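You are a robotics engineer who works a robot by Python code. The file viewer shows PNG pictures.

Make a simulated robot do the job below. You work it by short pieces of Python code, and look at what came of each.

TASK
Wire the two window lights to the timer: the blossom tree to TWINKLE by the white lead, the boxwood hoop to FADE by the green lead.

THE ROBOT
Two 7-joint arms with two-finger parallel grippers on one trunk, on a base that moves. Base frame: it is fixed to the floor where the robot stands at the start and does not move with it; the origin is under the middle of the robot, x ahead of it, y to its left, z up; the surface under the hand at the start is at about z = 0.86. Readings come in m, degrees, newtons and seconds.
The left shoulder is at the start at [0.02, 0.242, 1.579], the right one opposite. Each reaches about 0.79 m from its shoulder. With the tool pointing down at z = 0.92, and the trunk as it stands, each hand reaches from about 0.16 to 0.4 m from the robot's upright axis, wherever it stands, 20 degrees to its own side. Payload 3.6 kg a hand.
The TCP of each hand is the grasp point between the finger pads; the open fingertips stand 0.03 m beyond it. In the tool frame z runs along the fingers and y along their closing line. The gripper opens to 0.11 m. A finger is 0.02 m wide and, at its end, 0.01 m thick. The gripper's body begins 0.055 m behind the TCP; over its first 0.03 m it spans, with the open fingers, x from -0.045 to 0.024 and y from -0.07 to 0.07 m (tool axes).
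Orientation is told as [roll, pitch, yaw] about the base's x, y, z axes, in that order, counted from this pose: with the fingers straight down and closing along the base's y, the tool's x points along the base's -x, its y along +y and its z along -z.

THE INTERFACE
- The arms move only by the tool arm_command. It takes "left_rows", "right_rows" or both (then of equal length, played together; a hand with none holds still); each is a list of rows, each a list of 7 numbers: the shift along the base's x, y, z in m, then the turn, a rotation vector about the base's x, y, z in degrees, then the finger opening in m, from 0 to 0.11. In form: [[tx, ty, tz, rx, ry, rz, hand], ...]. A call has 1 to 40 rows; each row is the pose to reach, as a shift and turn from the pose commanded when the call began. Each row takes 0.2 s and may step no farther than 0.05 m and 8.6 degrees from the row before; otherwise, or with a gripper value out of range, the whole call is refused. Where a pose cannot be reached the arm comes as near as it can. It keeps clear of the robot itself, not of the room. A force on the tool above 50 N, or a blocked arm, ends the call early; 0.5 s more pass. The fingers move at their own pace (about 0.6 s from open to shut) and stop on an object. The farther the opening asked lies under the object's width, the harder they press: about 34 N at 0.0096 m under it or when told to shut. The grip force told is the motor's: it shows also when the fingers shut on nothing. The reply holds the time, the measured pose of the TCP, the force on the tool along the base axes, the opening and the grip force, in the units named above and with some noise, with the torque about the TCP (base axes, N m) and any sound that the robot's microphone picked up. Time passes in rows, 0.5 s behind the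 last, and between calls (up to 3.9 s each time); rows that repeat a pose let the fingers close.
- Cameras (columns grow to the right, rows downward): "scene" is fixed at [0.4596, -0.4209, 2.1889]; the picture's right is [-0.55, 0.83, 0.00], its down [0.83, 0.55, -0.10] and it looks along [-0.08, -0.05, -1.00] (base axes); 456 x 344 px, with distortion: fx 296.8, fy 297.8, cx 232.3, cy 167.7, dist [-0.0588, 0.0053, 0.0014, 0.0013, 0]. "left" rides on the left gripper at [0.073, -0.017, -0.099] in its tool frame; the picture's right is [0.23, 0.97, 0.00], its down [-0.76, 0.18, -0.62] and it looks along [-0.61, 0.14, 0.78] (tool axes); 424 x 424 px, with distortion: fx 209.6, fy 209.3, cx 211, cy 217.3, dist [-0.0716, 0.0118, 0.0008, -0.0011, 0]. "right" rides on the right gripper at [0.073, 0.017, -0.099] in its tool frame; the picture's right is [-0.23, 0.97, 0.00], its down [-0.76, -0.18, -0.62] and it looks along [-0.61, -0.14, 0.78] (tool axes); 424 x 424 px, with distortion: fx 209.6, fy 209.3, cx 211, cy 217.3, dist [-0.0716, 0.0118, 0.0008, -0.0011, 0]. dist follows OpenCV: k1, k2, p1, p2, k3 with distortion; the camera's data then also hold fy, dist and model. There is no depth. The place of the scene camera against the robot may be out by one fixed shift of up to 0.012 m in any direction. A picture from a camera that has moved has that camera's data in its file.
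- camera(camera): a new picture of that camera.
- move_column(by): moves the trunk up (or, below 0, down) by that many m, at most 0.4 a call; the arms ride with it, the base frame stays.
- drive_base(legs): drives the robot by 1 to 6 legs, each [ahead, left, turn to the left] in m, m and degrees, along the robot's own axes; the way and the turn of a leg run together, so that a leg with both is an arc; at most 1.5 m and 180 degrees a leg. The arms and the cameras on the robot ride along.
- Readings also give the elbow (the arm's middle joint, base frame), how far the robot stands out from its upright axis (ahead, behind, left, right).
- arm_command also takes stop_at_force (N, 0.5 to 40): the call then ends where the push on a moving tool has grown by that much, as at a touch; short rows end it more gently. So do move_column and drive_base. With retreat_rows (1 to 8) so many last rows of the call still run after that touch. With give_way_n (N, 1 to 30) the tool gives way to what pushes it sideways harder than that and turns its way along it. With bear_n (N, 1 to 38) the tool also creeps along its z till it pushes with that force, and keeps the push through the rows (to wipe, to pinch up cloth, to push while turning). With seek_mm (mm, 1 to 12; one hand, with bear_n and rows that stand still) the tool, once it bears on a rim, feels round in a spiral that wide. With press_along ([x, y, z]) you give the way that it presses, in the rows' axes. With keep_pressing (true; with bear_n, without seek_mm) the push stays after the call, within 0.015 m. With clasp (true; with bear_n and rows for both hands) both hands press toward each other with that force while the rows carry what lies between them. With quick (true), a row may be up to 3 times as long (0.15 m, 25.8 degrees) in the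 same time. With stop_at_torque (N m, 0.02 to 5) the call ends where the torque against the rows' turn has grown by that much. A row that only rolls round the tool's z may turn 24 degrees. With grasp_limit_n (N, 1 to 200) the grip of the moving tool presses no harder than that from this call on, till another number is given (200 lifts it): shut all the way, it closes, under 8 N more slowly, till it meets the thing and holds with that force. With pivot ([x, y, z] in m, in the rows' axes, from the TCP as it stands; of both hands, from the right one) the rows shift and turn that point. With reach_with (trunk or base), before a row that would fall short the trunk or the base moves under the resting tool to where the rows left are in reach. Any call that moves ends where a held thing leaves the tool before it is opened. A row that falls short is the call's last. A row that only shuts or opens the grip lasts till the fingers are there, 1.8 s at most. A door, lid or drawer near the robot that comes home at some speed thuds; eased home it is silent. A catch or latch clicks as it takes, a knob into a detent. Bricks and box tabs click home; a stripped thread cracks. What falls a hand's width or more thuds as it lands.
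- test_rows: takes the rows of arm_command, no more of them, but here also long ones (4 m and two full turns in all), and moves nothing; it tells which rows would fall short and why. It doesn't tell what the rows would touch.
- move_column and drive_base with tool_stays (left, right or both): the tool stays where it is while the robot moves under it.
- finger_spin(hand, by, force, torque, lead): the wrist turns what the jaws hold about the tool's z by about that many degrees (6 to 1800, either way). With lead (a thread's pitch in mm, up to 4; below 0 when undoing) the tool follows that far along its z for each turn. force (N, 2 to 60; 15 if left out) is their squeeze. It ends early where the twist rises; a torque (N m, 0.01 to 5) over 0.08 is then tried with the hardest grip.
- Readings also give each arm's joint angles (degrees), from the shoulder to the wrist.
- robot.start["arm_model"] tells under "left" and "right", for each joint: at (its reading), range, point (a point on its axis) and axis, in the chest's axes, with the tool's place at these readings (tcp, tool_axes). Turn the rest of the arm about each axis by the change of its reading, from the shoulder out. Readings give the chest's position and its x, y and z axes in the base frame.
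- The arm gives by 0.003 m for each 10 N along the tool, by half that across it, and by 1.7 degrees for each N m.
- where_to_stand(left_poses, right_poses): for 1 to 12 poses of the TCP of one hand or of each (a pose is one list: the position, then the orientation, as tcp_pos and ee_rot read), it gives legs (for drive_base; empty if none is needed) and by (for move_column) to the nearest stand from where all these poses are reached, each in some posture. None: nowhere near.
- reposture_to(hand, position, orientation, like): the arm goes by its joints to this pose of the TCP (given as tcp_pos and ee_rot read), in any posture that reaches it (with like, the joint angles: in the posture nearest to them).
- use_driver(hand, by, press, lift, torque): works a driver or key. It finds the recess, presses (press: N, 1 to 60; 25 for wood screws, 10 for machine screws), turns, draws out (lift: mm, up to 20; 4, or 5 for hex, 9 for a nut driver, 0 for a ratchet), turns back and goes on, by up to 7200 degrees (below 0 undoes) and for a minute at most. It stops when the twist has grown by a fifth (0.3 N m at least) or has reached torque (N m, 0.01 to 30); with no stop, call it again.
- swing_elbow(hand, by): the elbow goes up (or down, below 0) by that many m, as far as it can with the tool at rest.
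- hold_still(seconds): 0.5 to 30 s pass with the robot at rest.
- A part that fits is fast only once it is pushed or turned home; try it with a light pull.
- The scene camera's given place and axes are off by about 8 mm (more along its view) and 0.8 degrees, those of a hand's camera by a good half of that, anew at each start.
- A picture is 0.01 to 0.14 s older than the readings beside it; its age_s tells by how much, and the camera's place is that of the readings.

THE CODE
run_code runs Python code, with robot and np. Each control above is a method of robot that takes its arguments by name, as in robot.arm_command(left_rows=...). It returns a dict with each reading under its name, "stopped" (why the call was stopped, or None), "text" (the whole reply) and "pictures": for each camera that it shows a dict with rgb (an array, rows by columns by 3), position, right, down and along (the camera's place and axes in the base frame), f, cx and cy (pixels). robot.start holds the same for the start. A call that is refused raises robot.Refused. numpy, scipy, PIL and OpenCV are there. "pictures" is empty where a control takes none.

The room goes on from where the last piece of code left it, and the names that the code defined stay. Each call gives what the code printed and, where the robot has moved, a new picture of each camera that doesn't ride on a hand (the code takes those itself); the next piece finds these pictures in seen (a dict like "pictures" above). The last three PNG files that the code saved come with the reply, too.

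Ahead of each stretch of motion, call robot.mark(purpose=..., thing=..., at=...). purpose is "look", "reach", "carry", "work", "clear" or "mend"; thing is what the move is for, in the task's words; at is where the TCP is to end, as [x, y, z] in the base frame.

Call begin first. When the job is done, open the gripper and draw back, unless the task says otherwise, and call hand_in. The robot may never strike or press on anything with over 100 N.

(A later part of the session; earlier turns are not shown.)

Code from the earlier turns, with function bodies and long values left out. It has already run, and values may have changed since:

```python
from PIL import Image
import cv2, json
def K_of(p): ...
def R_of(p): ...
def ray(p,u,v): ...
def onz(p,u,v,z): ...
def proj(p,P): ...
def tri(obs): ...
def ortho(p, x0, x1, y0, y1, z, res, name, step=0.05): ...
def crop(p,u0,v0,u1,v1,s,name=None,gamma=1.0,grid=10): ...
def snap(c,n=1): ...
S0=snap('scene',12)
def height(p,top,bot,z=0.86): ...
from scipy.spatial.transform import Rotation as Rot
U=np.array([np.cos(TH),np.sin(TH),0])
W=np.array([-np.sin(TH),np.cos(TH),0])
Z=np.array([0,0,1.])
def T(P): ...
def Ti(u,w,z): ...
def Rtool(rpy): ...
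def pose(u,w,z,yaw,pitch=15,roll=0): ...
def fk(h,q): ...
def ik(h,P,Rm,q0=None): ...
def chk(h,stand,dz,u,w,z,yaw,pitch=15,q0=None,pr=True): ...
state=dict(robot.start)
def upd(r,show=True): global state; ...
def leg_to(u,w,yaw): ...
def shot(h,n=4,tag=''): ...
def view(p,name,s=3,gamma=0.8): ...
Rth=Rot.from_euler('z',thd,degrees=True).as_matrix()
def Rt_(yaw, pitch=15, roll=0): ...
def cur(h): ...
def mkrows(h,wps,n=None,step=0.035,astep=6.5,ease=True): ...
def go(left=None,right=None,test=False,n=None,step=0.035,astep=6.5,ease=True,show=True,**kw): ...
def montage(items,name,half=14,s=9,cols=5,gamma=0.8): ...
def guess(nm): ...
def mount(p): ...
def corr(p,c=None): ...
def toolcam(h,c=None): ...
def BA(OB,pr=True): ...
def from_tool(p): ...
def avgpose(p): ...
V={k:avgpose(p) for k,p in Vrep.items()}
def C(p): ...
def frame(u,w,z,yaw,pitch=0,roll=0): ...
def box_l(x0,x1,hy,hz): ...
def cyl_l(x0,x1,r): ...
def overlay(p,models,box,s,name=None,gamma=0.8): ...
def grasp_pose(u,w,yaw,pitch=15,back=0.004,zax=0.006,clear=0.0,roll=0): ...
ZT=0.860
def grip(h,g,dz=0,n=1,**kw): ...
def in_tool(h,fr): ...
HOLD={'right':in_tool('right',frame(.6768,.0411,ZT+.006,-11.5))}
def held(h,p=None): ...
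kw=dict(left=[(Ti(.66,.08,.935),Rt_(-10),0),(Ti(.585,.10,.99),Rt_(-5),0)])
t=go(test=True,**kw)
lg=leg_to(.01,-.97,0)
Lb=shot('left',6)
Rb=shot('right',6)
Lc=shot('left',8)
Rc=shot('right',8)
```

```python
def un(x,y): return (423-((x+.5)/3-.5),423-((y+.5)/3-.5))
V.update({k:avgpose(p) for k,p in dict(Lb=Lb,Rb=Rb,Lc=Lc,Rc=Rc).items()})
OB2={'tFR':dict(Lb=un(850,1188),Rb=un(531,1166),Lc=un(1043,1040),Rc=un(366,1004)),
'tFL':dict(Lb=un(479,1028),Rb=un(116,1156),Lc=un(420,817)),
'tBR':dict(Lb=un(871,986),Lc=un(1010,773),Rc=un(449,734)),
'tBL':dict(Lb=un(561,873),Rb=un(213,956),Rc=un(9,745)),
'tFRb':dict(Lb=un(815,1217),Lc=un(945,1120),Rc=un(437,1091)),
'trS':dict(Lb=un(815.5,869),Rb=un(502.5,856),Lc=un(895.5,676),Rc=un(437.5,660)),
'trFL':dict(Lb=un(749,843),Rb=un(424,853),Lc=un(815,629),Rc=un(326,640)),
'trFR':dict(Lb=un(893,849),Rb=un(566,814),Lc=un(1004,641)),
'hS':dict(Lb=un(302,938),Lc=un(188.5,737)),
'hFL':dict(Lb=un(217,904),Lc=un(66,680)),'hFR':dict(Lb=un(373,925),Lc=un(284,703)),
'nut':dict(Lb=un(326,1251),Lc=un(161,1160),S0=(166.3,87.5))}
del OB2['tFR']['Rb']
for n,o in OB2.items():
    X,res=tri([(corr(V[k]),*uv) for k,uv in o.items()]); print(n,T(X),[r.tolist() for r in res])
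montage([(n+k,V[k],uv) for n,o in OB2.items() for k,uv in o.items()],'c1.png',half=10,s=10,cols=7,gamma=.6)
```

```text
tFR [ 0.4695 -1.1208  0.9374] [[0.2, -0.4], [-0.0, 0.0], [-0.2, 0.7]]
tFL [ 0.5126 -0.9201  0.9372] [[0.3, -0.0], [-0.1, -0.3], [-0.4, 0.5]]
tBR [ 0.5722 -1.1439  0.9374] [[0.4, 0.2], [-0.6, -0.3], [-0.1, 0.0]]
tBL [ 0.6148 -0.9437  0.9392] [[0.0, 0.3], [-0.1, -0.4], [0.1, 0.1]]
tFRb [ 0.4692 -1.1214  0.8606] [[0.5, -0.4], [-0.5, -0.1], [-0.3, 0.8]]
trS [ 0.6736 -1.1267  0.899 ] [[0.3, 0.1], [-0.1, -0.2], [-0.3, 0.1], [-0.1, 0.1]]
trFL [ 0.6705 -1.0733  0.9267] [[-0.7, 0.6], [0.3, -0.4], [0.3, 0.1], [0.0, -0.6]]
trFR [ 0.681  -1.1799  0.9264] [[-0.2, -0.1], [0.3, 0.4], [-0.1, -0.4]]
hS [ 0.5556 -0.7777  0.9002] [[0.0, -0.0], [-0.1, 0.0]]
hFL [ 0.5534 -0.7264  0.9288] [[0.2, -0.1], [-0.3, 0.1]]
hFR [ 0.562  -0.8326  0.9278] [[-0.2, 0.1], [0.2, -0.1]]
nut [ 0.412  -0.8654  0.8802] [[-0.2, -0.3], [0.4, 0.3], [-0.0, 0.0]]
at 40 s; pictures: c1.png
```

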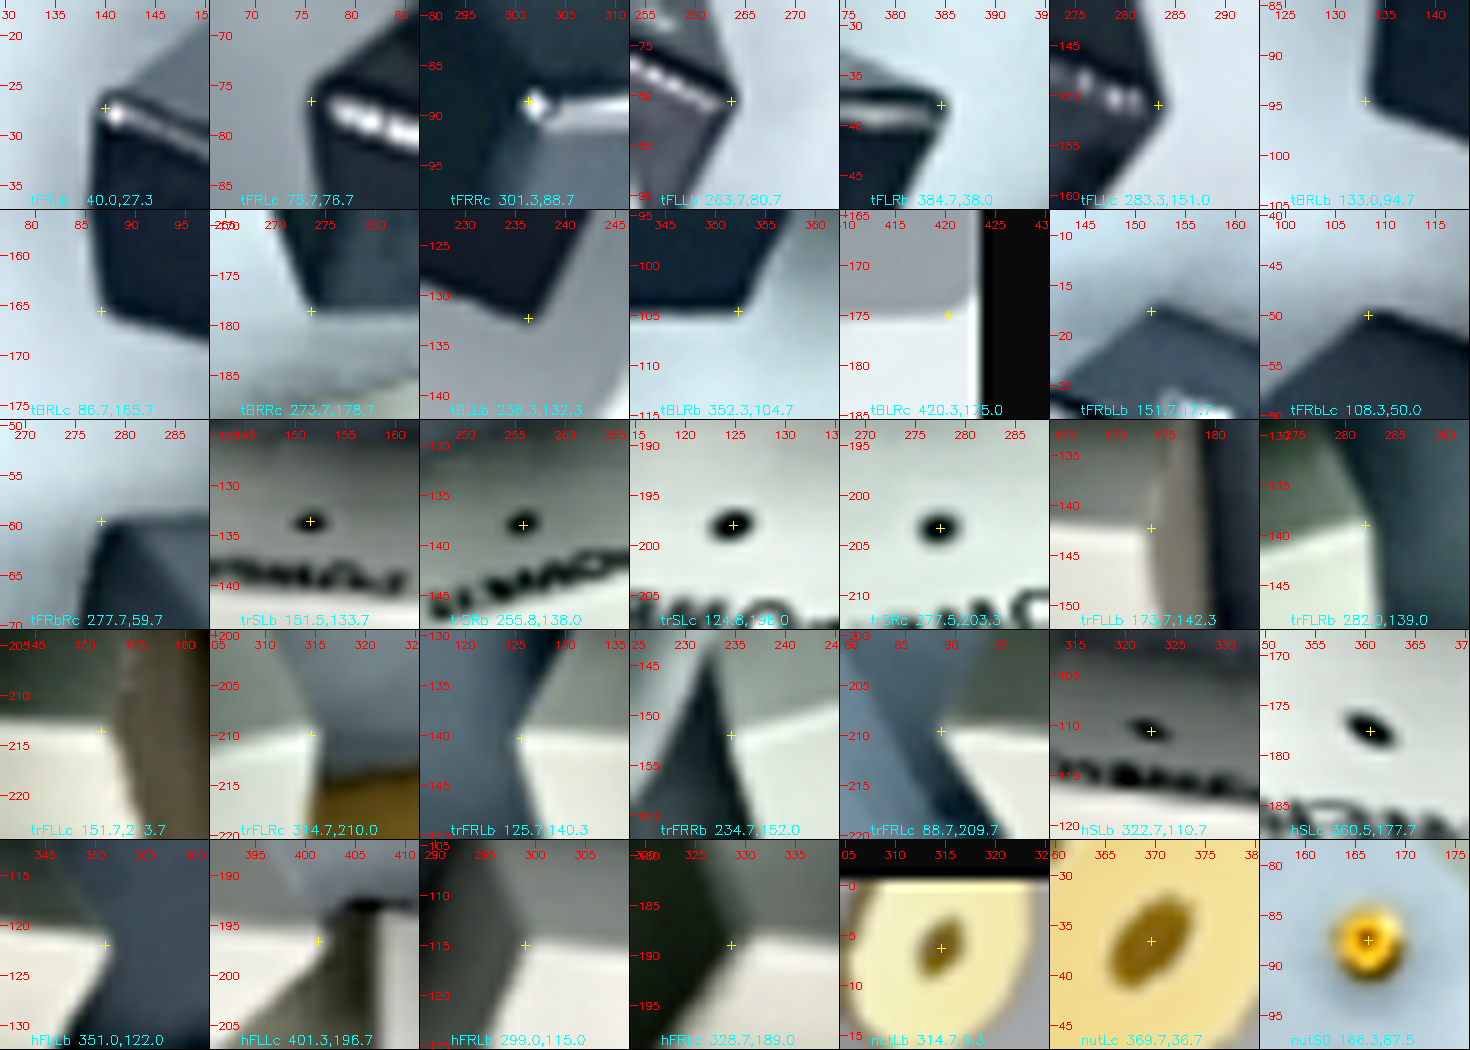

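```python
def rect(p,o,ex,ez,a0,a1,b0,b1,res=0.00015,stretch=True,step=0.01):
    # plane picture: a to the right along ex, b upward along ez
    a=np.arange(a0,a1,res); b=np.arange(b1,b0,-res); Bm,Am=np.meshgrid(b,a,indexing='ij')
    Pp=o+Am[...,None]*ex+Bm[...,None]*ez
    uv=proj(p,Pp.reshape(-1,3)).reshape(len(b),len(a),2).astype(np.float32)
    im=cv2.remap(p['rgb'].astype(np.float32),uv[...,0],uv[...,1],cv2.INTER_CUBIC)
    if stretch:
        lo,hi=np.percentile(im,[0.2,stretch if stretch is not True else 99]); im=(im-lo)/(hi-lo)*255
    im=np.ascontiguousarray(np.clip(im,0,255).astype(np.uint8))
    for x in np.arange(np.ceil(a0/step)*step,a1,step):
        c=int((x-a0)/res); cv2.line(im,(c,0),(c,8),(255,0,0),1); cv2.putText(im,f'{x*1000:.0f}',(c-10,20),0,0.4,(255,0,0),1)
    for x in np.arange(np.ceil(b0/step)*step,b1,step):
        c=int((b1-x)/res); cv2.line(im,(0,c),(8,c),(255,0,0),1); cv2.putText(im,f'{x*1000:.0f}',(10,c+4),0,0.4,(255,0,0),1)
    return im
FL=Ti(.5126,-.9201,ZT);FR=Ti(.4694,-1.121,ZT); exT=(FR-FL)/np.linalg.norm(FR-FL); oT=(FL+FR)/2
yawT=np.degrees(np.arctan2(-(exT@U),-(exT@W)))*-1; print(T(oT),yawT,np.linalg.norm(FR-FL))
Lc2=shot('left',24);Rc2=shot('right',24)
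Image.fromarray(np.vstack([rect(C(p),oT,exT,Z,-.11,.11,-.005,.085,stretch=90) for p in (Lc2,Rc2)])).save('c1.png')
crop(Lc2,110,55,270,130,9,'c2.png',0.5)
```

```text
[ 0.491  -1.0206  0.86  ] -12.135652025195549 0.20549221396442235
at 40 s; pictures: c1.png, c2.png
```

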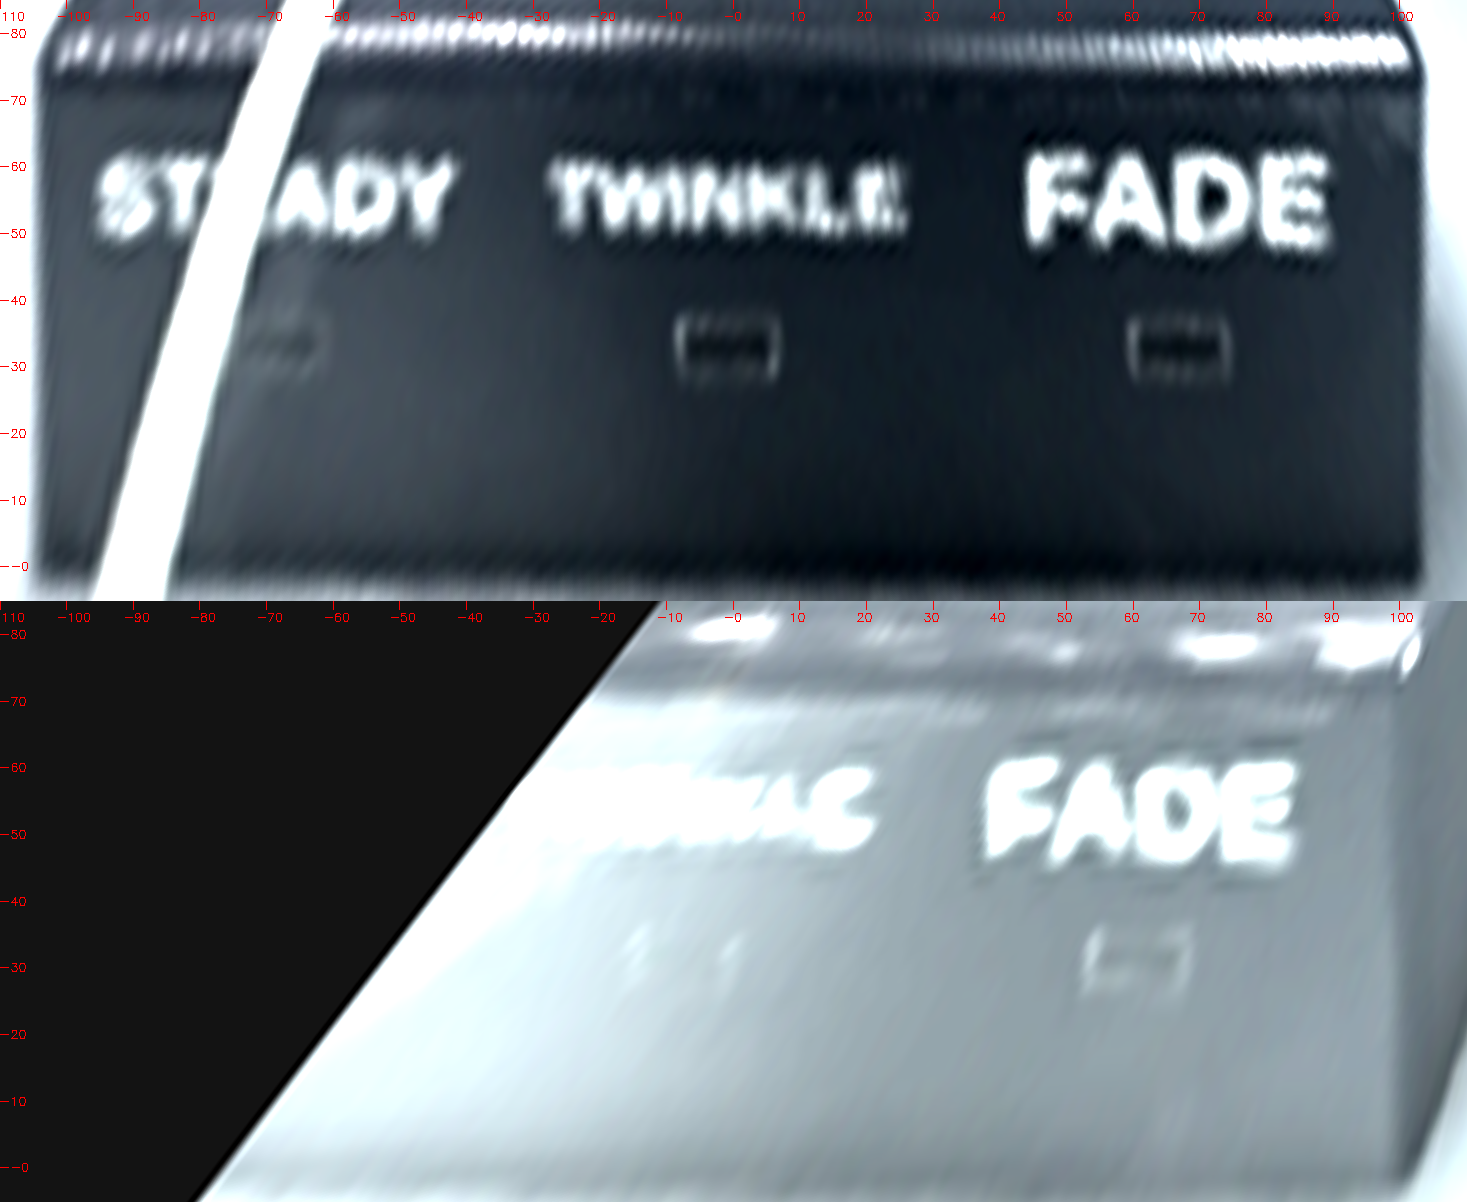

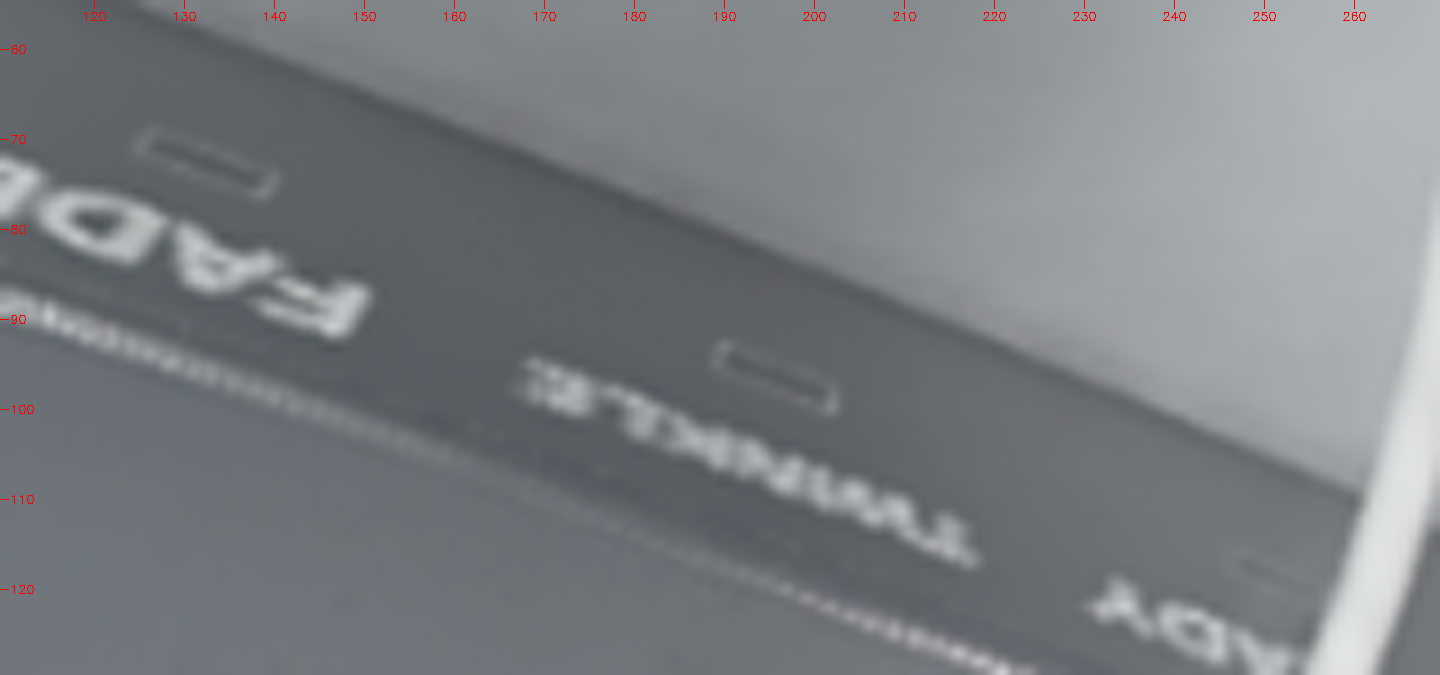

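```python
lb,rb=C(Lb),C(Rb)
tipsR=[(283,598),(345,616),(459,658),(390,540),(273,522),(403,581),(474,697),(319,628),(338,582),(353,555),(413,602)]
tipsL=[(996,647),(899,677),(937,595),(770,597),(885,710),(952,680),(958,641),(799,568),(858,586),(844,604),(770,635)]
for a in tipsR:
    for b in tipsL:
        X,res=tri([(rb,*un(*a)),(lb,*un(*b))]); e=np.abs(res).max()
        if e<1.2 and .55<T(X)[0]<.85: print(a,b,T(X),e)
s0=corr(S0)
for uv in [(56,68),(60,71),(45,63),(27,47),(32,52),(50.5,68),(52,71),(9,43)]:
    print(uv,[T(onz(s0,*uv,z))[:2].round(3).tolist() for z in (1.0,1.05,1.1,1.15,1.2)])
a=crop(Rb,230,150,340,265,7,None,.8,10);b=crop(Lb,75,150,185,265,7,None,.8,10)
Image.fromarray(np.hstack([a,b])).save('c1.png')
```

```text
(283, 598) (937, 595) [ 0.5936 -1.0968  1.2022] 0.7
(283, 598) (858, 586) [ 0.633  -1.0791  1.1787] 0.0
(345, 616) (770, 597) [ 0.7521 -1.0596  1.0888] 0.0
(345, 616) (844, 604) [ 0.6742 -1.0874  1.1397] 0.9
(459, 658) (899, 677) [ 0.6883 -1.1361  1.0854] 0.1
(459, 658) (952, 680) [ 0.6449 -1.1441  1.121 ] 1.0
(403, 581) (937, 595) [ 0.6588 -1.1257  1.1628] 0.4
(403, 581) (799, 568) [ 0.8224 -1.0875  1.0701] 1.1
(403, 581) (858, 586) [ 0.7311 -1.1085  1.1196] 0.3
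(474, 697) (885, 710) [ 0.6918 -1.1378  1.0518] 1.0
(319, 628) (996, 647) [ 0.5713 -1.1133  1.1993] 0.4
(319, 628) (958, 641) [ 0.5859 -1.1073  1.1897] 0.5
(338, 582) (937, 595) [ 0.6206 -1.1084  1.1879] 0.8
(338, 582) (799, 568) [ 0.7323 -1.0704  1.1261] 0.1
(413, 602) (844, 604) [ 0.7448 -1.1074  1.0953] 0.1
(56, 68) [[0.701, -1.214], [0.694, -1.176], [0.687, -1.137], [0.681, -1.099], [0.674, -1.06]]
(60, 71) [[0.697, -1.191], [0.69, -1.153], [0.684, -1.116], [0.677, -1.078], [0.67, -1.041]]
(45, 63) [[0.721, -1.267], [0.714, -1.226], [0.706, -1.186], [0.698, -1.145], [0.69, -1.104]]
(27, 47) [[0.732, -1.384], [0.724, -1.338], [0.716, -1.292], [0.708, -1.247], [0.7, -1.201]]
(32, 52) [[0.731, -1.349], [0.723, -1.304], [0.715, -1.26], [0.706, -1.216], [0.698, -1.172]]
(50.5, 68) [[0.718, -1.232], [0.711, -1.192], [0.703, -1.153], [0.696, -1.114], [0.688, -1.075]]
(52, 71) [[0.722, -1.216], [0.714, -1.178], [0.707, -1.139], [0.699, -1.101], [0.691, -1.062]]
(9, 43) [[0.779, -1.459], [0.769, -1.41], [0.758, -1.362], [0.748, -1.313], [0.738, -1.264]]
at 40 s; pictures: c1.png
```

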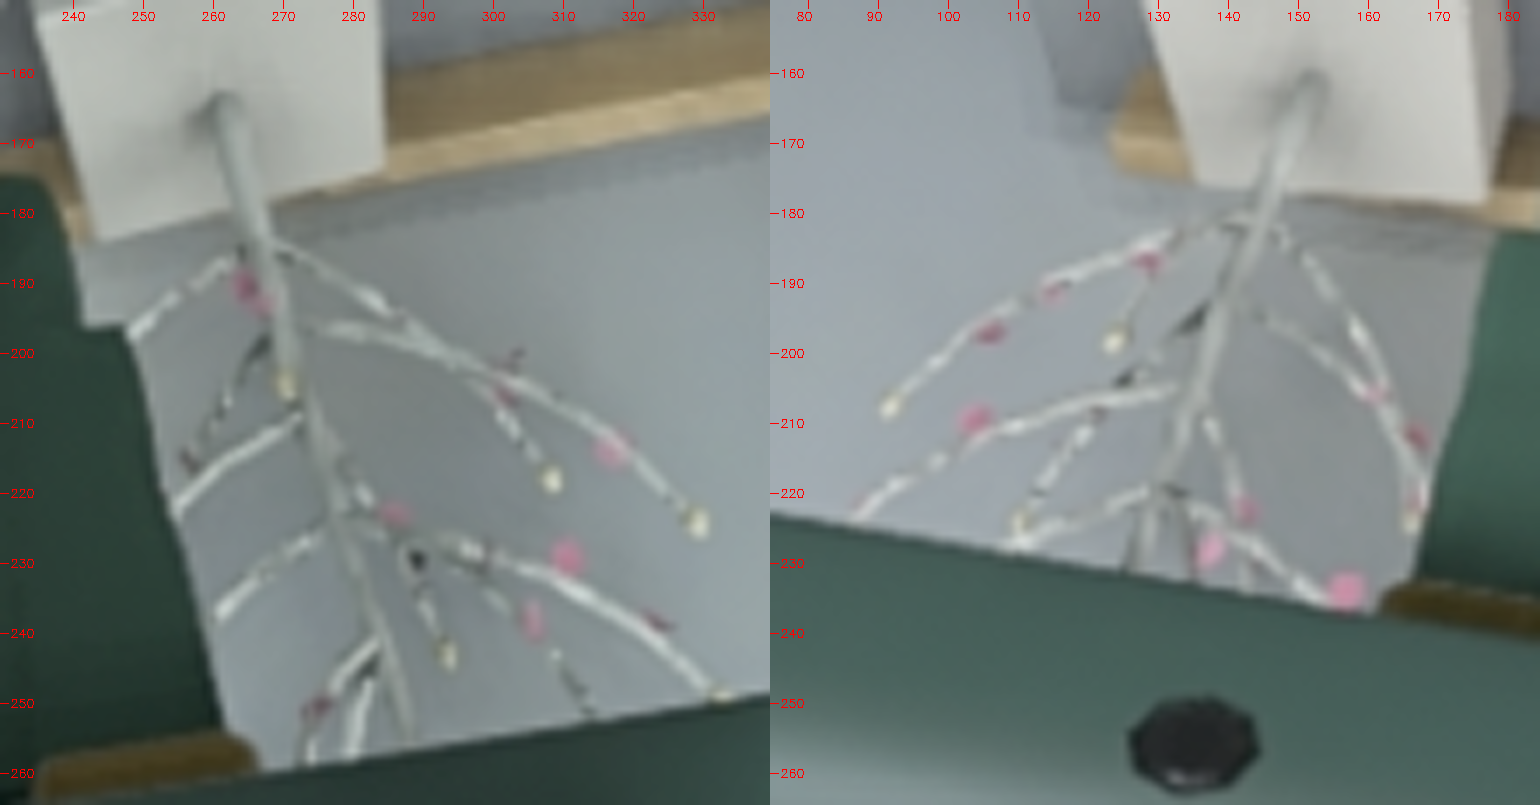

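```python
def chest_for(ub,wb,hd,zc):
    zs=[1.2,1.2538,1.295,1.3127,1.4288,1.5115,1.579]; du=[.046,.034,.0255,.0235,.006,.001,0]; pt=[.125,.094,.0673,.0585,.017,.005,.002]
    Rb=Rth@Rot.from_euler('z',hd,degrees=True).as_matrix()
    return Ti(ub,wb,zc)+Rb@[np.interp(zc,zs,du),.003,0], Rb@Rot.from_euler('y',np.interp(zc,zs,pt)).as_matrix()
def ikw(h,ch,P,Rm,q0):
    q,e=ik(h,ch[1].T@(P-ch[0]),ch[1].T@Rm,q0); return q,e,T(ch[0]+ch[1]@fk(h,q)[2][3]).round(2)
def tool_for(h,fr,hold=None):
    hd=HOLD[h] if hold is None else hold
    Rm=fr[1]@hd[1].T; return fr[0]-Rm@hd[0],Rm
def along(fr,d,y=0,z=0): return fr[0]+fr[1]@np.array([d,y,z]),fr[1]
TREE=frame(.674,-1.1267,.899,5.6); TW=frame(.491,-1.0206,.896,-12.1); FADE=along(TW,0,-.068); HOOP=frame(.556,-.7777,.900,4.6)
# nose grip: tool z against the plug axis, closing across the plug's thickness, camera up
def nose_tool(fr,spin=0,gap=.002):
    Rp=fr[1]@Rot.from_euler('x',spin,degrees=True).as_matrix()
    Rm=np.stack([Rp[:,2],Rp[:,1],-Rp[:,0]],1); assert np.linalg.det(Rm)>0
    return fr[0]+fr[1][:,0]*(.014+gap+.03),Rm
def chain(h,ch,poses,q0,n=6):
    out=[];q=np.array(q0,float); p,R,_=fk(h,q); Pp,Rp=ch[0]+ch[1]@p,ch[1]@R
    for P,Rm in poses:
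        rv=Rot.from_matrix(Rm@Rp.T).as_rotvec(); em=0
        for t in np.arange(1,n+1)/n:
            q,e,el=ikw(h,ch,Pp+(P-Pp)*t,Rot.from_rotvec(rv*t).as_matrix()@Rp,q); em=max(em,e)
        Pp,Rp=P,Rm; out.append((round(em,1),round(e,1),q.round(0).astype(int).tolist(),el.tolist()))
    return out
for stand in [(.07,-1.0,0,1.313),(.07,-1.05,0,1.313)]:
    ch=chest_for(*stand); print(stand)
    for o in chain('right',ch,[tool_for('right',along(TREE,-.014))],state['right_joint angles'],2): print(' R tree',o)
    for o in chain('left',ch,[tool_for('left',along(TW,-.04)),tool_for('left',along(TW,-.014))],state['left_joint angles'],2): print(' L tw',o)
    for yaw,pit,u in [(-90,20,.48),(-90,0,.48),(-70,25,.46)]:
        HF=frame(u,-1.03,1.04,yaw,pit); print('  HF',yaw,pit)
        for o in chain('left',ch,[tool_for('left',HF)],state['left_joint angles'],3): print('   L',o)
        for sp in (90,-90):
            for o in chain('right',ch,[nose_tool(HF),nose_tool(HF,sp)],state['right_joint angles'],4): print('   R',sp,o)
```

```text
(0.07, -1.0, 0, 1.313)
 R tree (np.float64(0.0), np.float64(0.0), [39, -10, -6, 65, 142, 105, 151], [0.32, -1.18, 1.08])
 L tw (np.float64(0.0), np.float64(0.0), [30, 6, -60, 101, 58, -123, 94], [0.27, -0.75, 1.04])
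 L tw (np.float64(0.0), np.float64(0.0), [33, 4, -59, 96, 58, -120, 90], [0.28, -0.76, 1.05])
  HF -90 20
   L (np.float64(0.0), np.float64(0.0), [35, 6, -34, 106, 96, -125, 9], [0.3, -0.74, 1.06])
   R 90 (np.float64(118.2), np.float64(118.2), [28, -20, 34, 80, 154, 161, 169], [0.26, -1.15, 1.05])
   R 90 (np.float64(60.0), np.float64(10.6), [19, -19, 18, 106, 161, 161, 123], [0.22, -1.14, 1.03])
   R -90 (np.float64(118.2), np.float64(118.2), [28, -20, 34, 80, 154, 161, 169], [0.26, -1.15, 1.05])
   R -90 (np.float64(128.1), np.float64(128.1), [98, -20, 144, 112, 32, 161, 169], [0.41, -1.15, 1.32])
  HF -90 0
   L (np.float64(0.0), np.float64(0.0), [45, 0, -43, 100, 108, -153, 36], [0.34, -0.77, 1.09])
   R 90 (np.float64(95.1), np.float64(95.1), [32, -20, 44, 63, 161, 161, 169], [0.28, -1.15, 1.06])
   R 90 (np.float64(62.3), np.float64(58.5), [25, -20, 29, 87, 161, 161, 111], [0.25, -1.15, 1.04])
   R -90 (np.float64(95.1), np.float64(95.1), [32, -20, 44, 63, 161, 161, 169], [0.28, -1.15, 1.06])
   R -90 (np.float64(128.7), np.float64(128.7), [94, -20, 144, 103, 31, 161, 169], [0.41, -1.15, 1.29])
  HF -70 25
   L (np.float64(0.0), np.float64(0.0), [30, 14, -41, 121, 77, -108, 25], [0.27, -0.7, 1.05])
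   R 90 (np.float64(117.2), np.float64(117.2), [28, -20, 24, 81, 149, 161, 169], [0.26, -1.14, 1.05])
   R 90 (np.float64(69.2), np.float64(50.1), [23, -13, 7, 98, 161, 161, 119], [0.24, -1.17, 1.03])
   R -90 (np.float64(117.2), np.float64(117.2), [28, -20, 24, 81, 149, 161, 169], [0.26, -1.14, 1.05])
   R -90 (np.float64(129.9), np.float64(129.9), [99, -20, 144, 102, 21, 161, 169], [0.41, -1.15, 1.32])
(0.07, -1.05, 0, 1.313)
 R tree (np.float64(0.0), np.float64(0.0), [41, -14, -8, 60, 140, 102, 157], [0.32, -1.21, 1.09])
 L tw (np.float64(0.0), np.float64(0.0), [27, 13, -56, 108, 59, -124, 90], [0.25, -0.76, 1.03])
 L tw (np.float64(0.0), np.float64(0.0), [30, 11, -55, 103, 59, -121, 87], [0.27, -0.77, 1.04])
  HF -90 20
   L (np.float64(0.0), np.float64(0.0), [33, 11, -28, 110, 102, -130, 9], [0.29, -0.76, 1.06])
   R 90 (np.float64(123.9), np.float64(123.9), [33, -20, 31, 69, 154, 161, 169], [0.28, -1.2, 1.06])
   R 90 (np.float64(68.6), np.float64(16.6), [20, -20, 12, 103, 161, 160, 127], [0.23, -1.19, 1.04])
   R -90 (np.float64(123.9), np.float64(123.9), [33, -20, 31, 69, 154, 161, 169], [0.28, -1.2, 1.06])
   R -90 (np.float64(160.3), np.float64(160.3), [97, -20, 144, 107, 32, 161, 169], [0.41, -1.2, 1.31])
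  HF -90 0
   L (np.float64(0.0), np.float64(0.0), [43, 8, -40, 106, 115, -156, 38], [0.33, -0.78, 1.09])
   R 90 (np.float64(91.9), np.float64(91.9), [36, -20, 41, 53, 161, 161, 169], [0.29, -1.2, 1.07])
   R 90 (np.float64(67.5), np.float64(65.1), [27, -20, 24, 82, 161, 161, 111], [0.26, -1.19, 1.05])
   R -90 (np.float64(91.9), np.float64(91.9), [36, -20, 41, 53, 161, 161, 169], [0.29, -1.2, 1.07])
   R -90 (np.float64(155.8), np.float64(155.8), [91, -20, 144, 96, 32, 161, 169], [0.41, -1.2, 1.28])
  HF -70 25
   L (np.float64(0.0), np.float64(0.0), [25, 18, -32, 125, 83, -111, 21], [0.25, -0.72, 1.04])
   R 90 (np.float64(110.6), np.float64(110.6), [39, -20, 23, 61, 147, 161, 169], [0.31, -1.19, 1.09])
   R 90 (np.float64(58.5), np.float64(26.8), [24, -16, 4, 95, 161, 161, 121], [0.25, -1.2, 1.04])
   R -90 (np.float64(110.6), np.float64(110.6), [39, -20, 23, 61, 147, 161, 169], [0.31, -1.19, 1.09])
   R -90 (np.float64(160.2), np.float64(160.2), [97, -20, 144, 98, 22, 161, 169], [0.41, -1.2, 1.31])
at 40 s; pictures: none, as the robot has not moved
```

```python
Pi,Ri=tool_for('right',along(TREE,-.014))
robot.mark(purpose='carry',thing='white lead, round plug to the blossom tree',at=list(map(float,Pi)))
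upd(robot.drive_base(legs=[leg_to(.068,-.99,0)]))
P1,R1_=tool_for('right',along(TREE,-.045,0,.06))
kw=dict(right=[(Ti(.585,-1.17,1.035),None,0),(P1,R1_,0)],left=[(Ti(.51,-.93,1.03),Rt_(-12),0)])
kw['right'][0]=(kw['right'][0][0],Rt_(3),0)
print(T(P1)); t=go(test=True,**kw)
if 'every row' in t:
    go(step=.025,**kw)
    Ld=shot('left',6);Rd=shot('right',6)
    view(Ld,'c1.png',gamma=.6);view(Rd,'c2.png',gamma=.6)
```

```text
t 42.4 stopped: None
  left T [ 0.5444 -1.0119  1.0503] rot [0.0, -15.1, np.float64(-5.1)] F [0.2 0.6 0.3] M [0.02, 0.05, 0.02] grip 0.0095 33.6 q [  46   -7  -44   88   75 -146  103] elb [ 0.34 -0.81  1.1 ]
  right T [ 0.539  -1.2212  1.0499] rot [-0.1, -15.3, np.float64(-0.0)] F [ 0.3 -0.7  0.9] M [-0.03, 0.02, 0.0] grip 0.0114 33.9 q [ 32  18 -16 111 130 163 130] elb [ 0.28 -1.32  1.06]
  base [ 0.0735 -0.9891] -0.3 chest [ 0.0914 -0.9877  1.3131] ax [0.0571, -0.0131, 0.9983] out [0.504, 0.322, 0.301, 0.394] travel [-0.426, 0.337]
[ 0.6178 -1.1321  0.985 ]
6 rows: every row is in reach
t 44.5 stopped: None
  left T [ 0.5123 -0.9303  1.0294] rot [0.0, -15.1, np.float64(-12.0)] F [-0.2 -0.7 -0.1] M [-0.01, -0.01, 0.0] grip 0.0095 33.9 q [  44   13  -50  107   87 -141  101] elb [ 0.33 -0.69  1.09]
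  right T [ 0.6183 -1.132   0.9843] rot [0.3, -14.7, np.float64(5.6)] F [ 0.2 -0.7  0.2] M [0.04, 0.0, 0.01] grip 0.0114 33.8 q [ 36  -7  -9  82 133 127 140] elb [ 0.3  -1.19  1.07]
  base [ 0.0734 -0.9891] -0.3 chest [ 0.0915 -0.9876  1.3132] ax [0.0573, -0.0131, 0.9983] out [0.579, 0.322, 0.359, 0.301] travel [-0.426, 0.337]
  extra {"left joints allow a turn about the tool's z of": [270.0, -80.0], "right joints allow a turn about the tool's z of": [40.0, -330.0]}
at 44 s; pictures: scene, c1.png, c2.png
```

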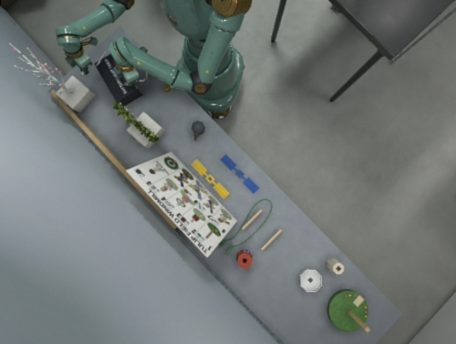

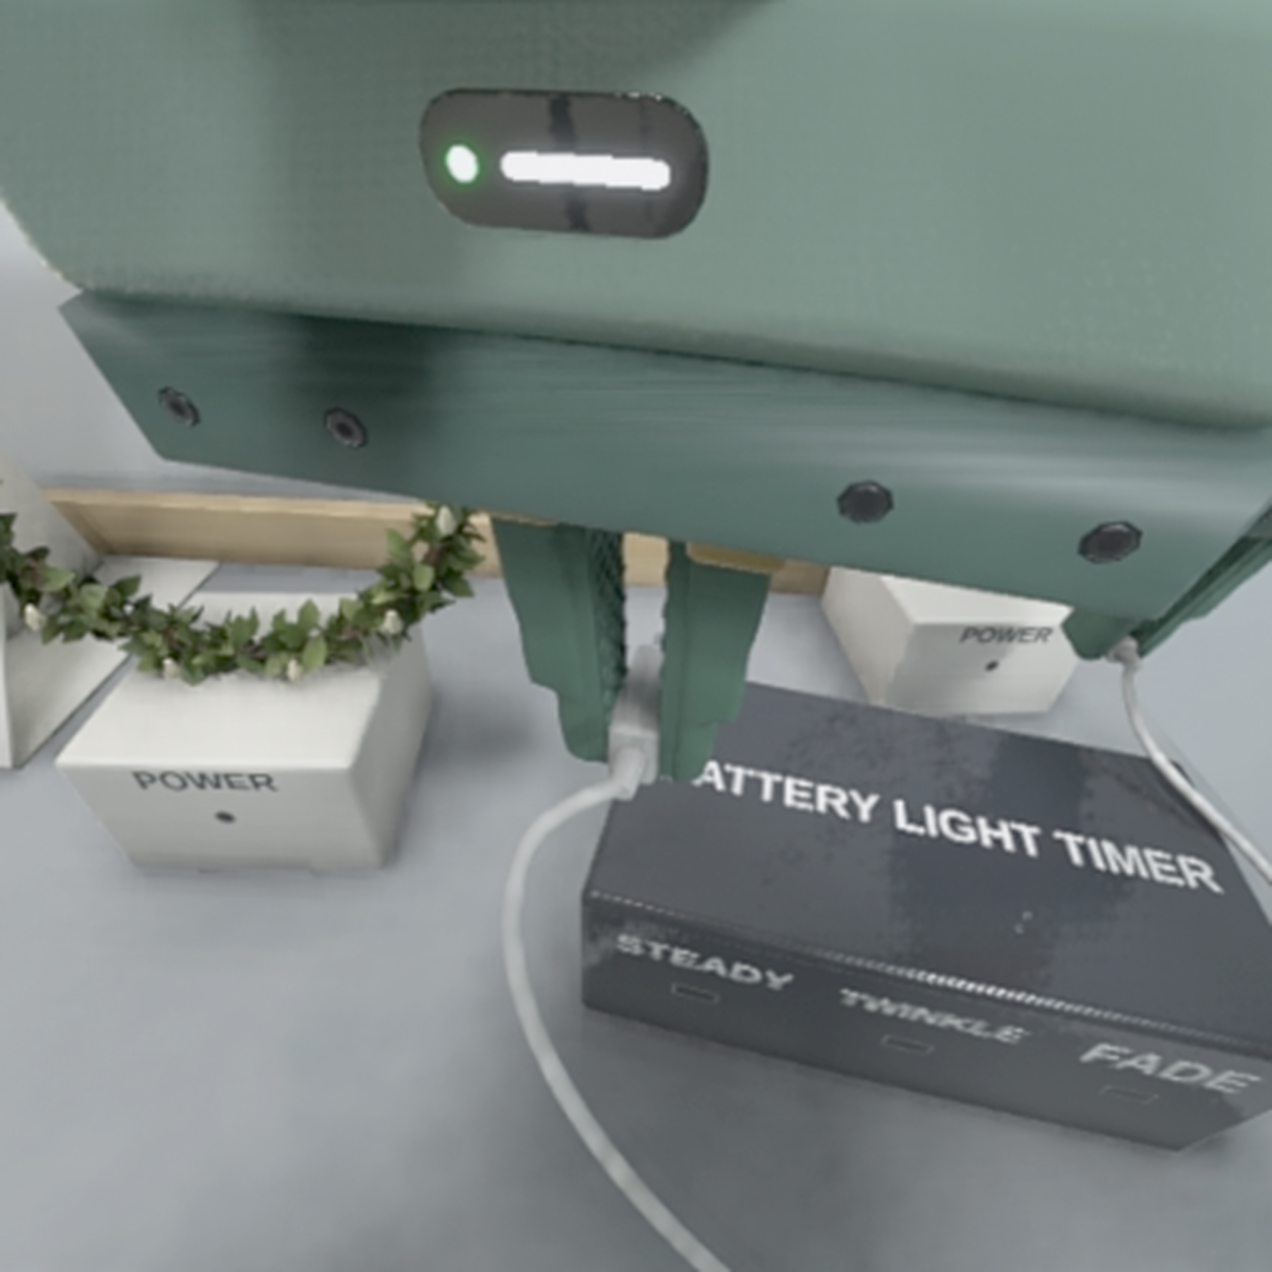

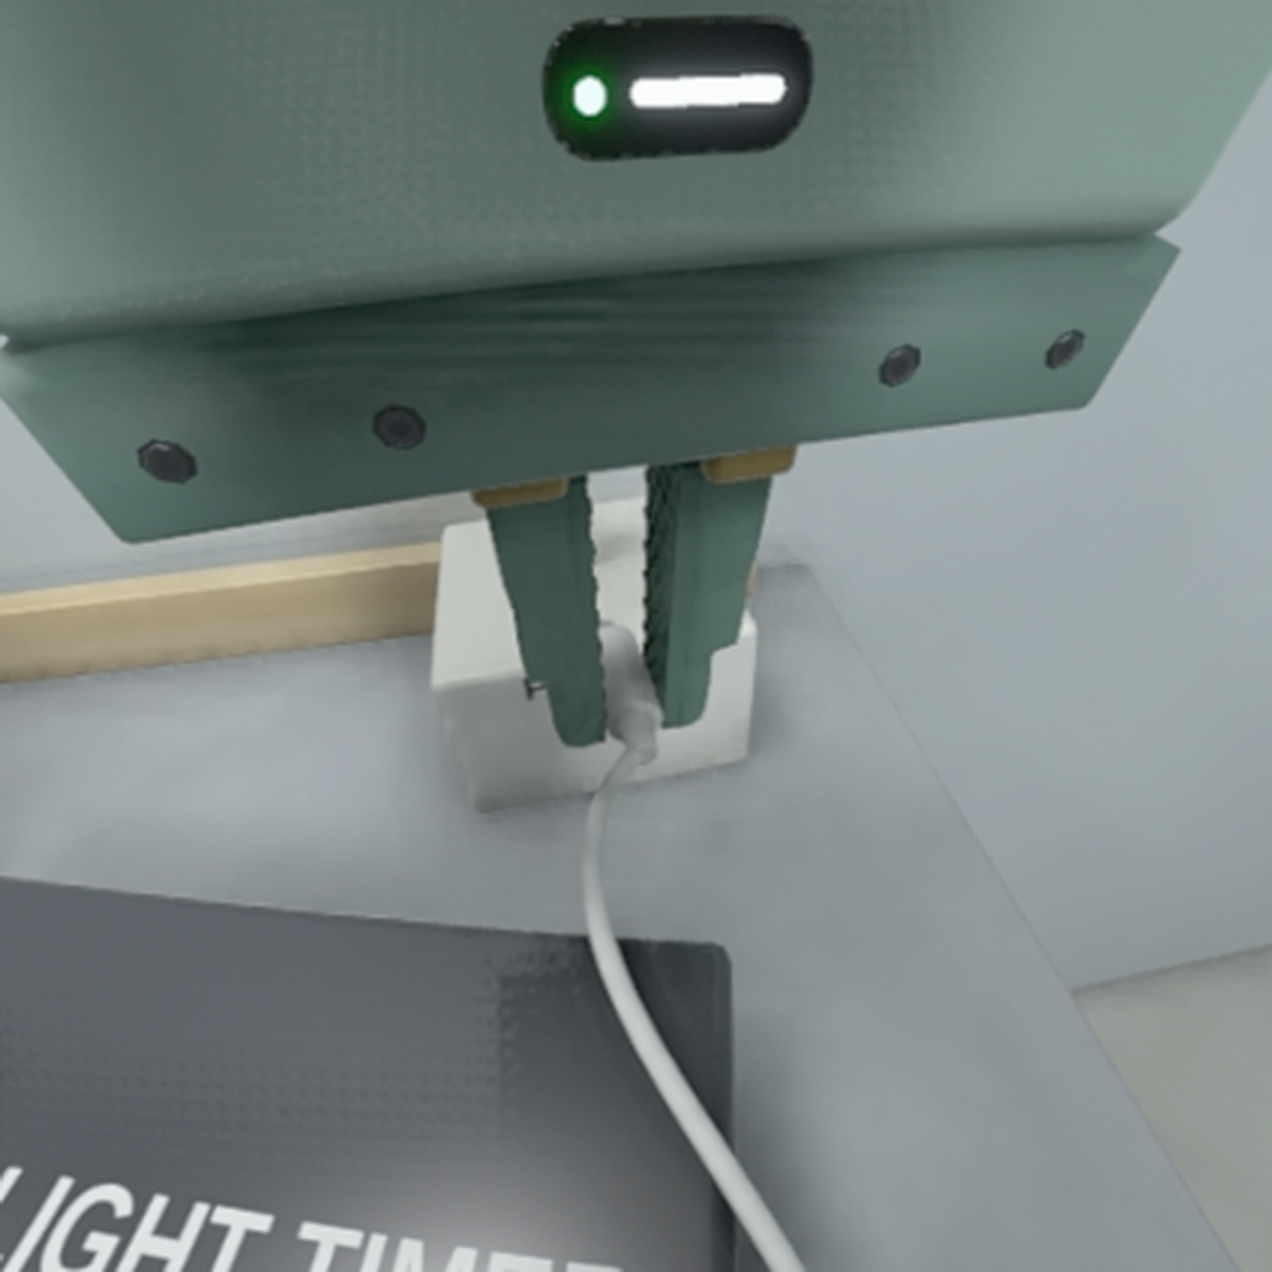

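```python
P2,R2_=tool_for('right',along(TREE,-.034,0,0))
kw=dict(right=[(P2,R2_,0)]); t=go(test=True,**kw)
Bm=cyl_l(-.014,.014,.006)+cyl_l(.014,.024,.00275)
SK=lambda fr:(fr,cyl_l(0,0.0001,.003),(0,255,0))
if 'every row' in t:
    go(step=.015,**kw)
    Le=shot('left',8);Re=shot('right',8)
    overlay(C(Re),[SK(TREE),(held('right'),Bm,(255,0,0))],(170,165,270,265),10,'c1.png')
    overlay(C(Le),[SK(TREE),(held('right'),Bm,(255,0,0))],(50,165,130,235),13,'c2.png')
    crop(Re,190,190,250,250,16,'c3.png',.8,5)
```

```text
4 rows: every row is in reach
t 46.1 stopped: None
  left T [ 0.5112 -0.9301  1.0292] rot [0.0, -15.1, np.float64(-12.0)] F [ 0.2  0.  -0.6] M [0.0, -0.02, 0.02] grip 0.0095 33.9 q [  44   14  -50  107   87 -141  101] elb [ 0.33 -0.69  1.09]
  right T [ 0.6289 -1.1314  0.9254] rot [-0.2, -14.9, np.float64(5.7)] F [ 0.2 -0.1 -0.1] M [0.01, 0.02, 0.03] grip 0.0114 34.1 q [ 35 -11  -3  72 137 109 146] elb [ 0.3  -1.17  1.07]
  base [ 0.0734 -0.9891] -0.3 chest [ 0.0917 -0.9877  1.313 ] ax [0.0575, -0.0131, 0.9983] out [0.59, 0.322, 0.36, 0.304] travel [-0.426, 0.337]
  extra {"right joints allow a turn about the tool's z of": [30.0, -340.0]}
at 46 s; pictures: scene, c1.png, c2.png, c3.png
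```

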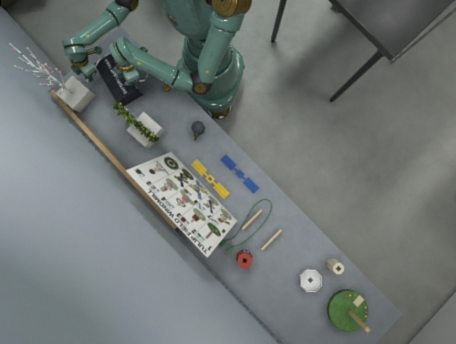

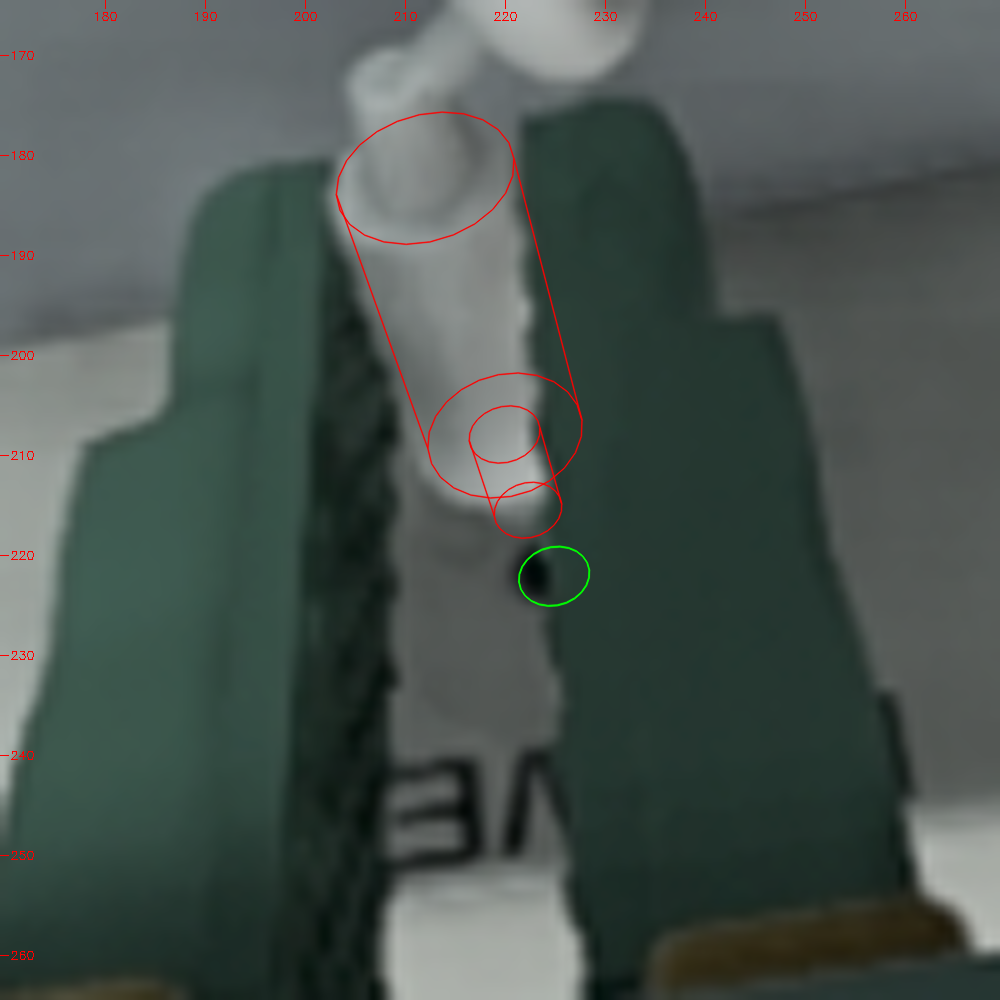

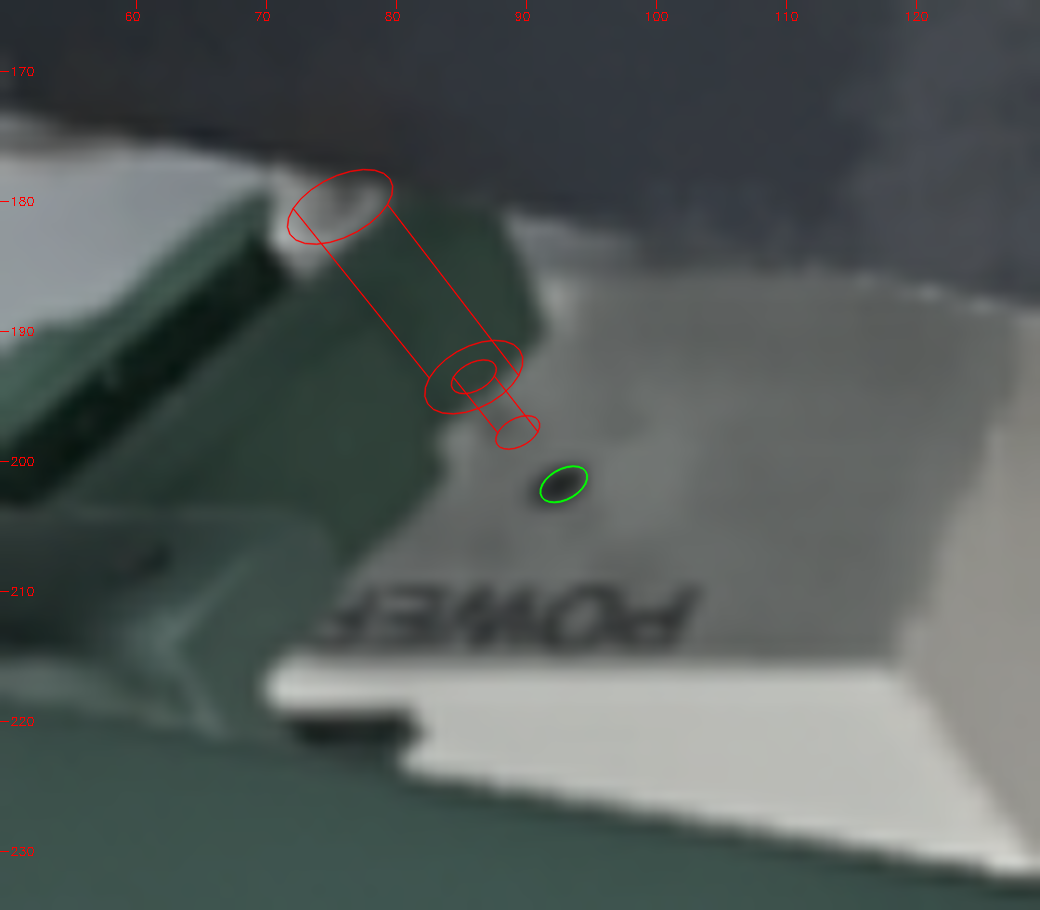

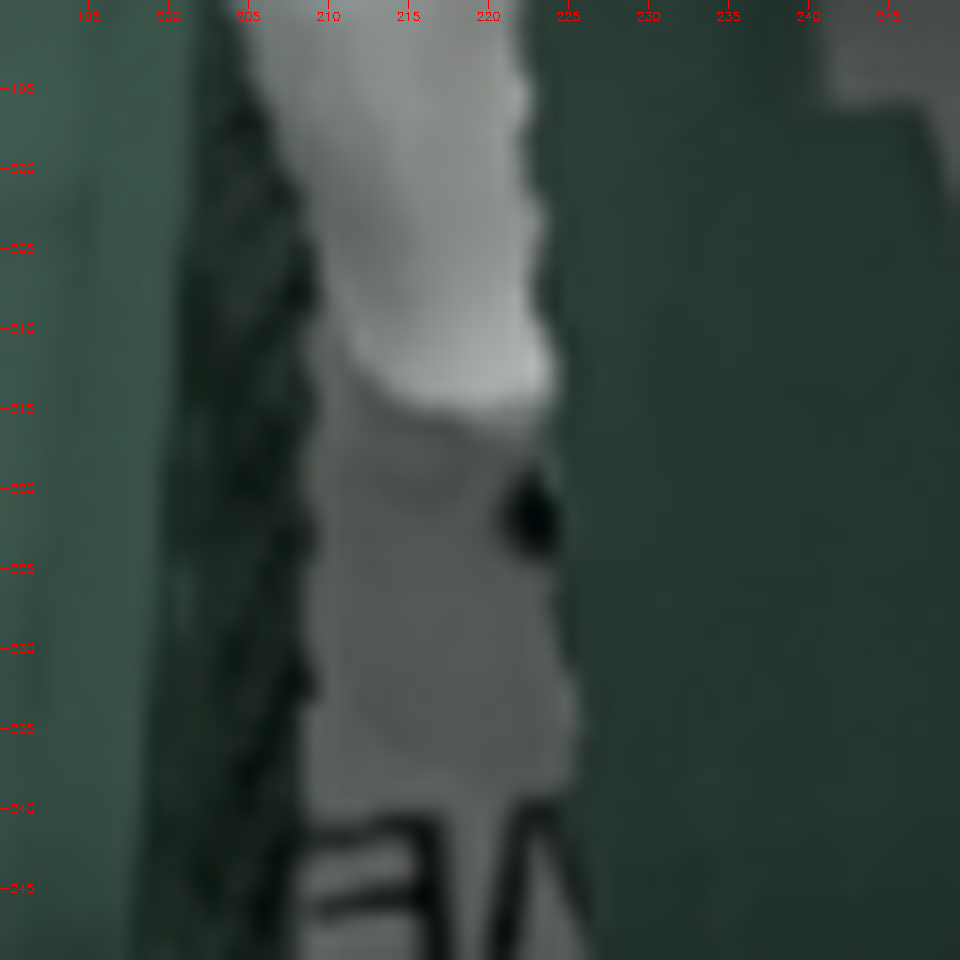

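```python
def rel(h,fr):
    o,R=held(h); d=fr[1].T@(o-fr[0]); e=Rot.from_matrix(fr[1].T@R).as_euler('xyz',degrees=True)
    print('   plug centre in socket frame mm',(d*1000).round(1),'rpy',e.round(1),'F',(fr[1].T@np.array(state[h+'_wrist_force'])).round(1))
    return d
robot.mark(purpose='work',thing='white lead into the blossom tree',at=list(map(float,Pi)))
rel('right',TREE)
P3,R3_=tool_for('right',along(TREE,-.012,0,0))
r=go(right=[(P3,R3_,0)],step=.002,ease=False,stop_at_force=4); rel('right',TREE)
print([l for l in r['text'].split('\n') if 'sound' in l or 'hear' in l or 'click' in l])
Lf=shot('left',8);Rf=shot('right',8)
overlay(C(Rf),[SK(TREE),(held('right'),Bm,(255,0,0))],(170,165,270,265),10,'c1.png')
overlay(C(Lf),[SK(TREE),(held('right'),Bm,(255,0,0))],(50,165,130,235),13,'c2.png')
```

```text
plug centre in socket frame mm [-34.   -0.5   0.4] rpy [-0.1  0.2  0.1] F [ 0.2 -0.1 -0.1]
t 48.6 stopped: stopped in row 10 (right hand): the force on the tool changed by as much as was asked; the commanded pose now lies on the row's line, as far along as the tool got
  left T [ 0.5113 -0.9301  1.0292] rot [0.0, -15.1, np.float64(-12.0)] F [0.5 0.  0.7] M [-0.02, -0.01, -0.04] grip 0.0095 34.0 q [  44   14  -50  107   87 -141  101] elb [ 0.33 -0.69  1.09]
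  right T [ 0.6437 -1.1294  0.9246] rot [-0.2, -15.1, np.float64(5.8)] F [-1.   0.2 -1.5] M [0.01, 0.05, 0.0] grip 0.0117 33.8 q [ 38 -11  -2  67 138 105 147] elb [ 0.31 -1.17  1.08]
  base [ 0.0734 -0.9891] -0.3 chest [ 0.0918 -0.9876  1.313 ] ax [0.0575, -0.0131, 0.9983] out [0.604, 0.322, 0.36, 0.305] travel [-0.426, 0.337]
  extra {"right joints allow a turn about the tool's z of": [30.0, -330.0], 'stopped in row 10 (right hand)': "the force on the tool changed by as much as was asked; the commanded pose now lies on the row's line, as far along as the tool got"}
   plug centre in socket frame mm [-19.    0.2  -0.4] rpy [-0.1 -0.   0.2] F [-0.9  0.3 -1.5]
[]
at 49 s; pictures: scene, c1.png, c2.png
```

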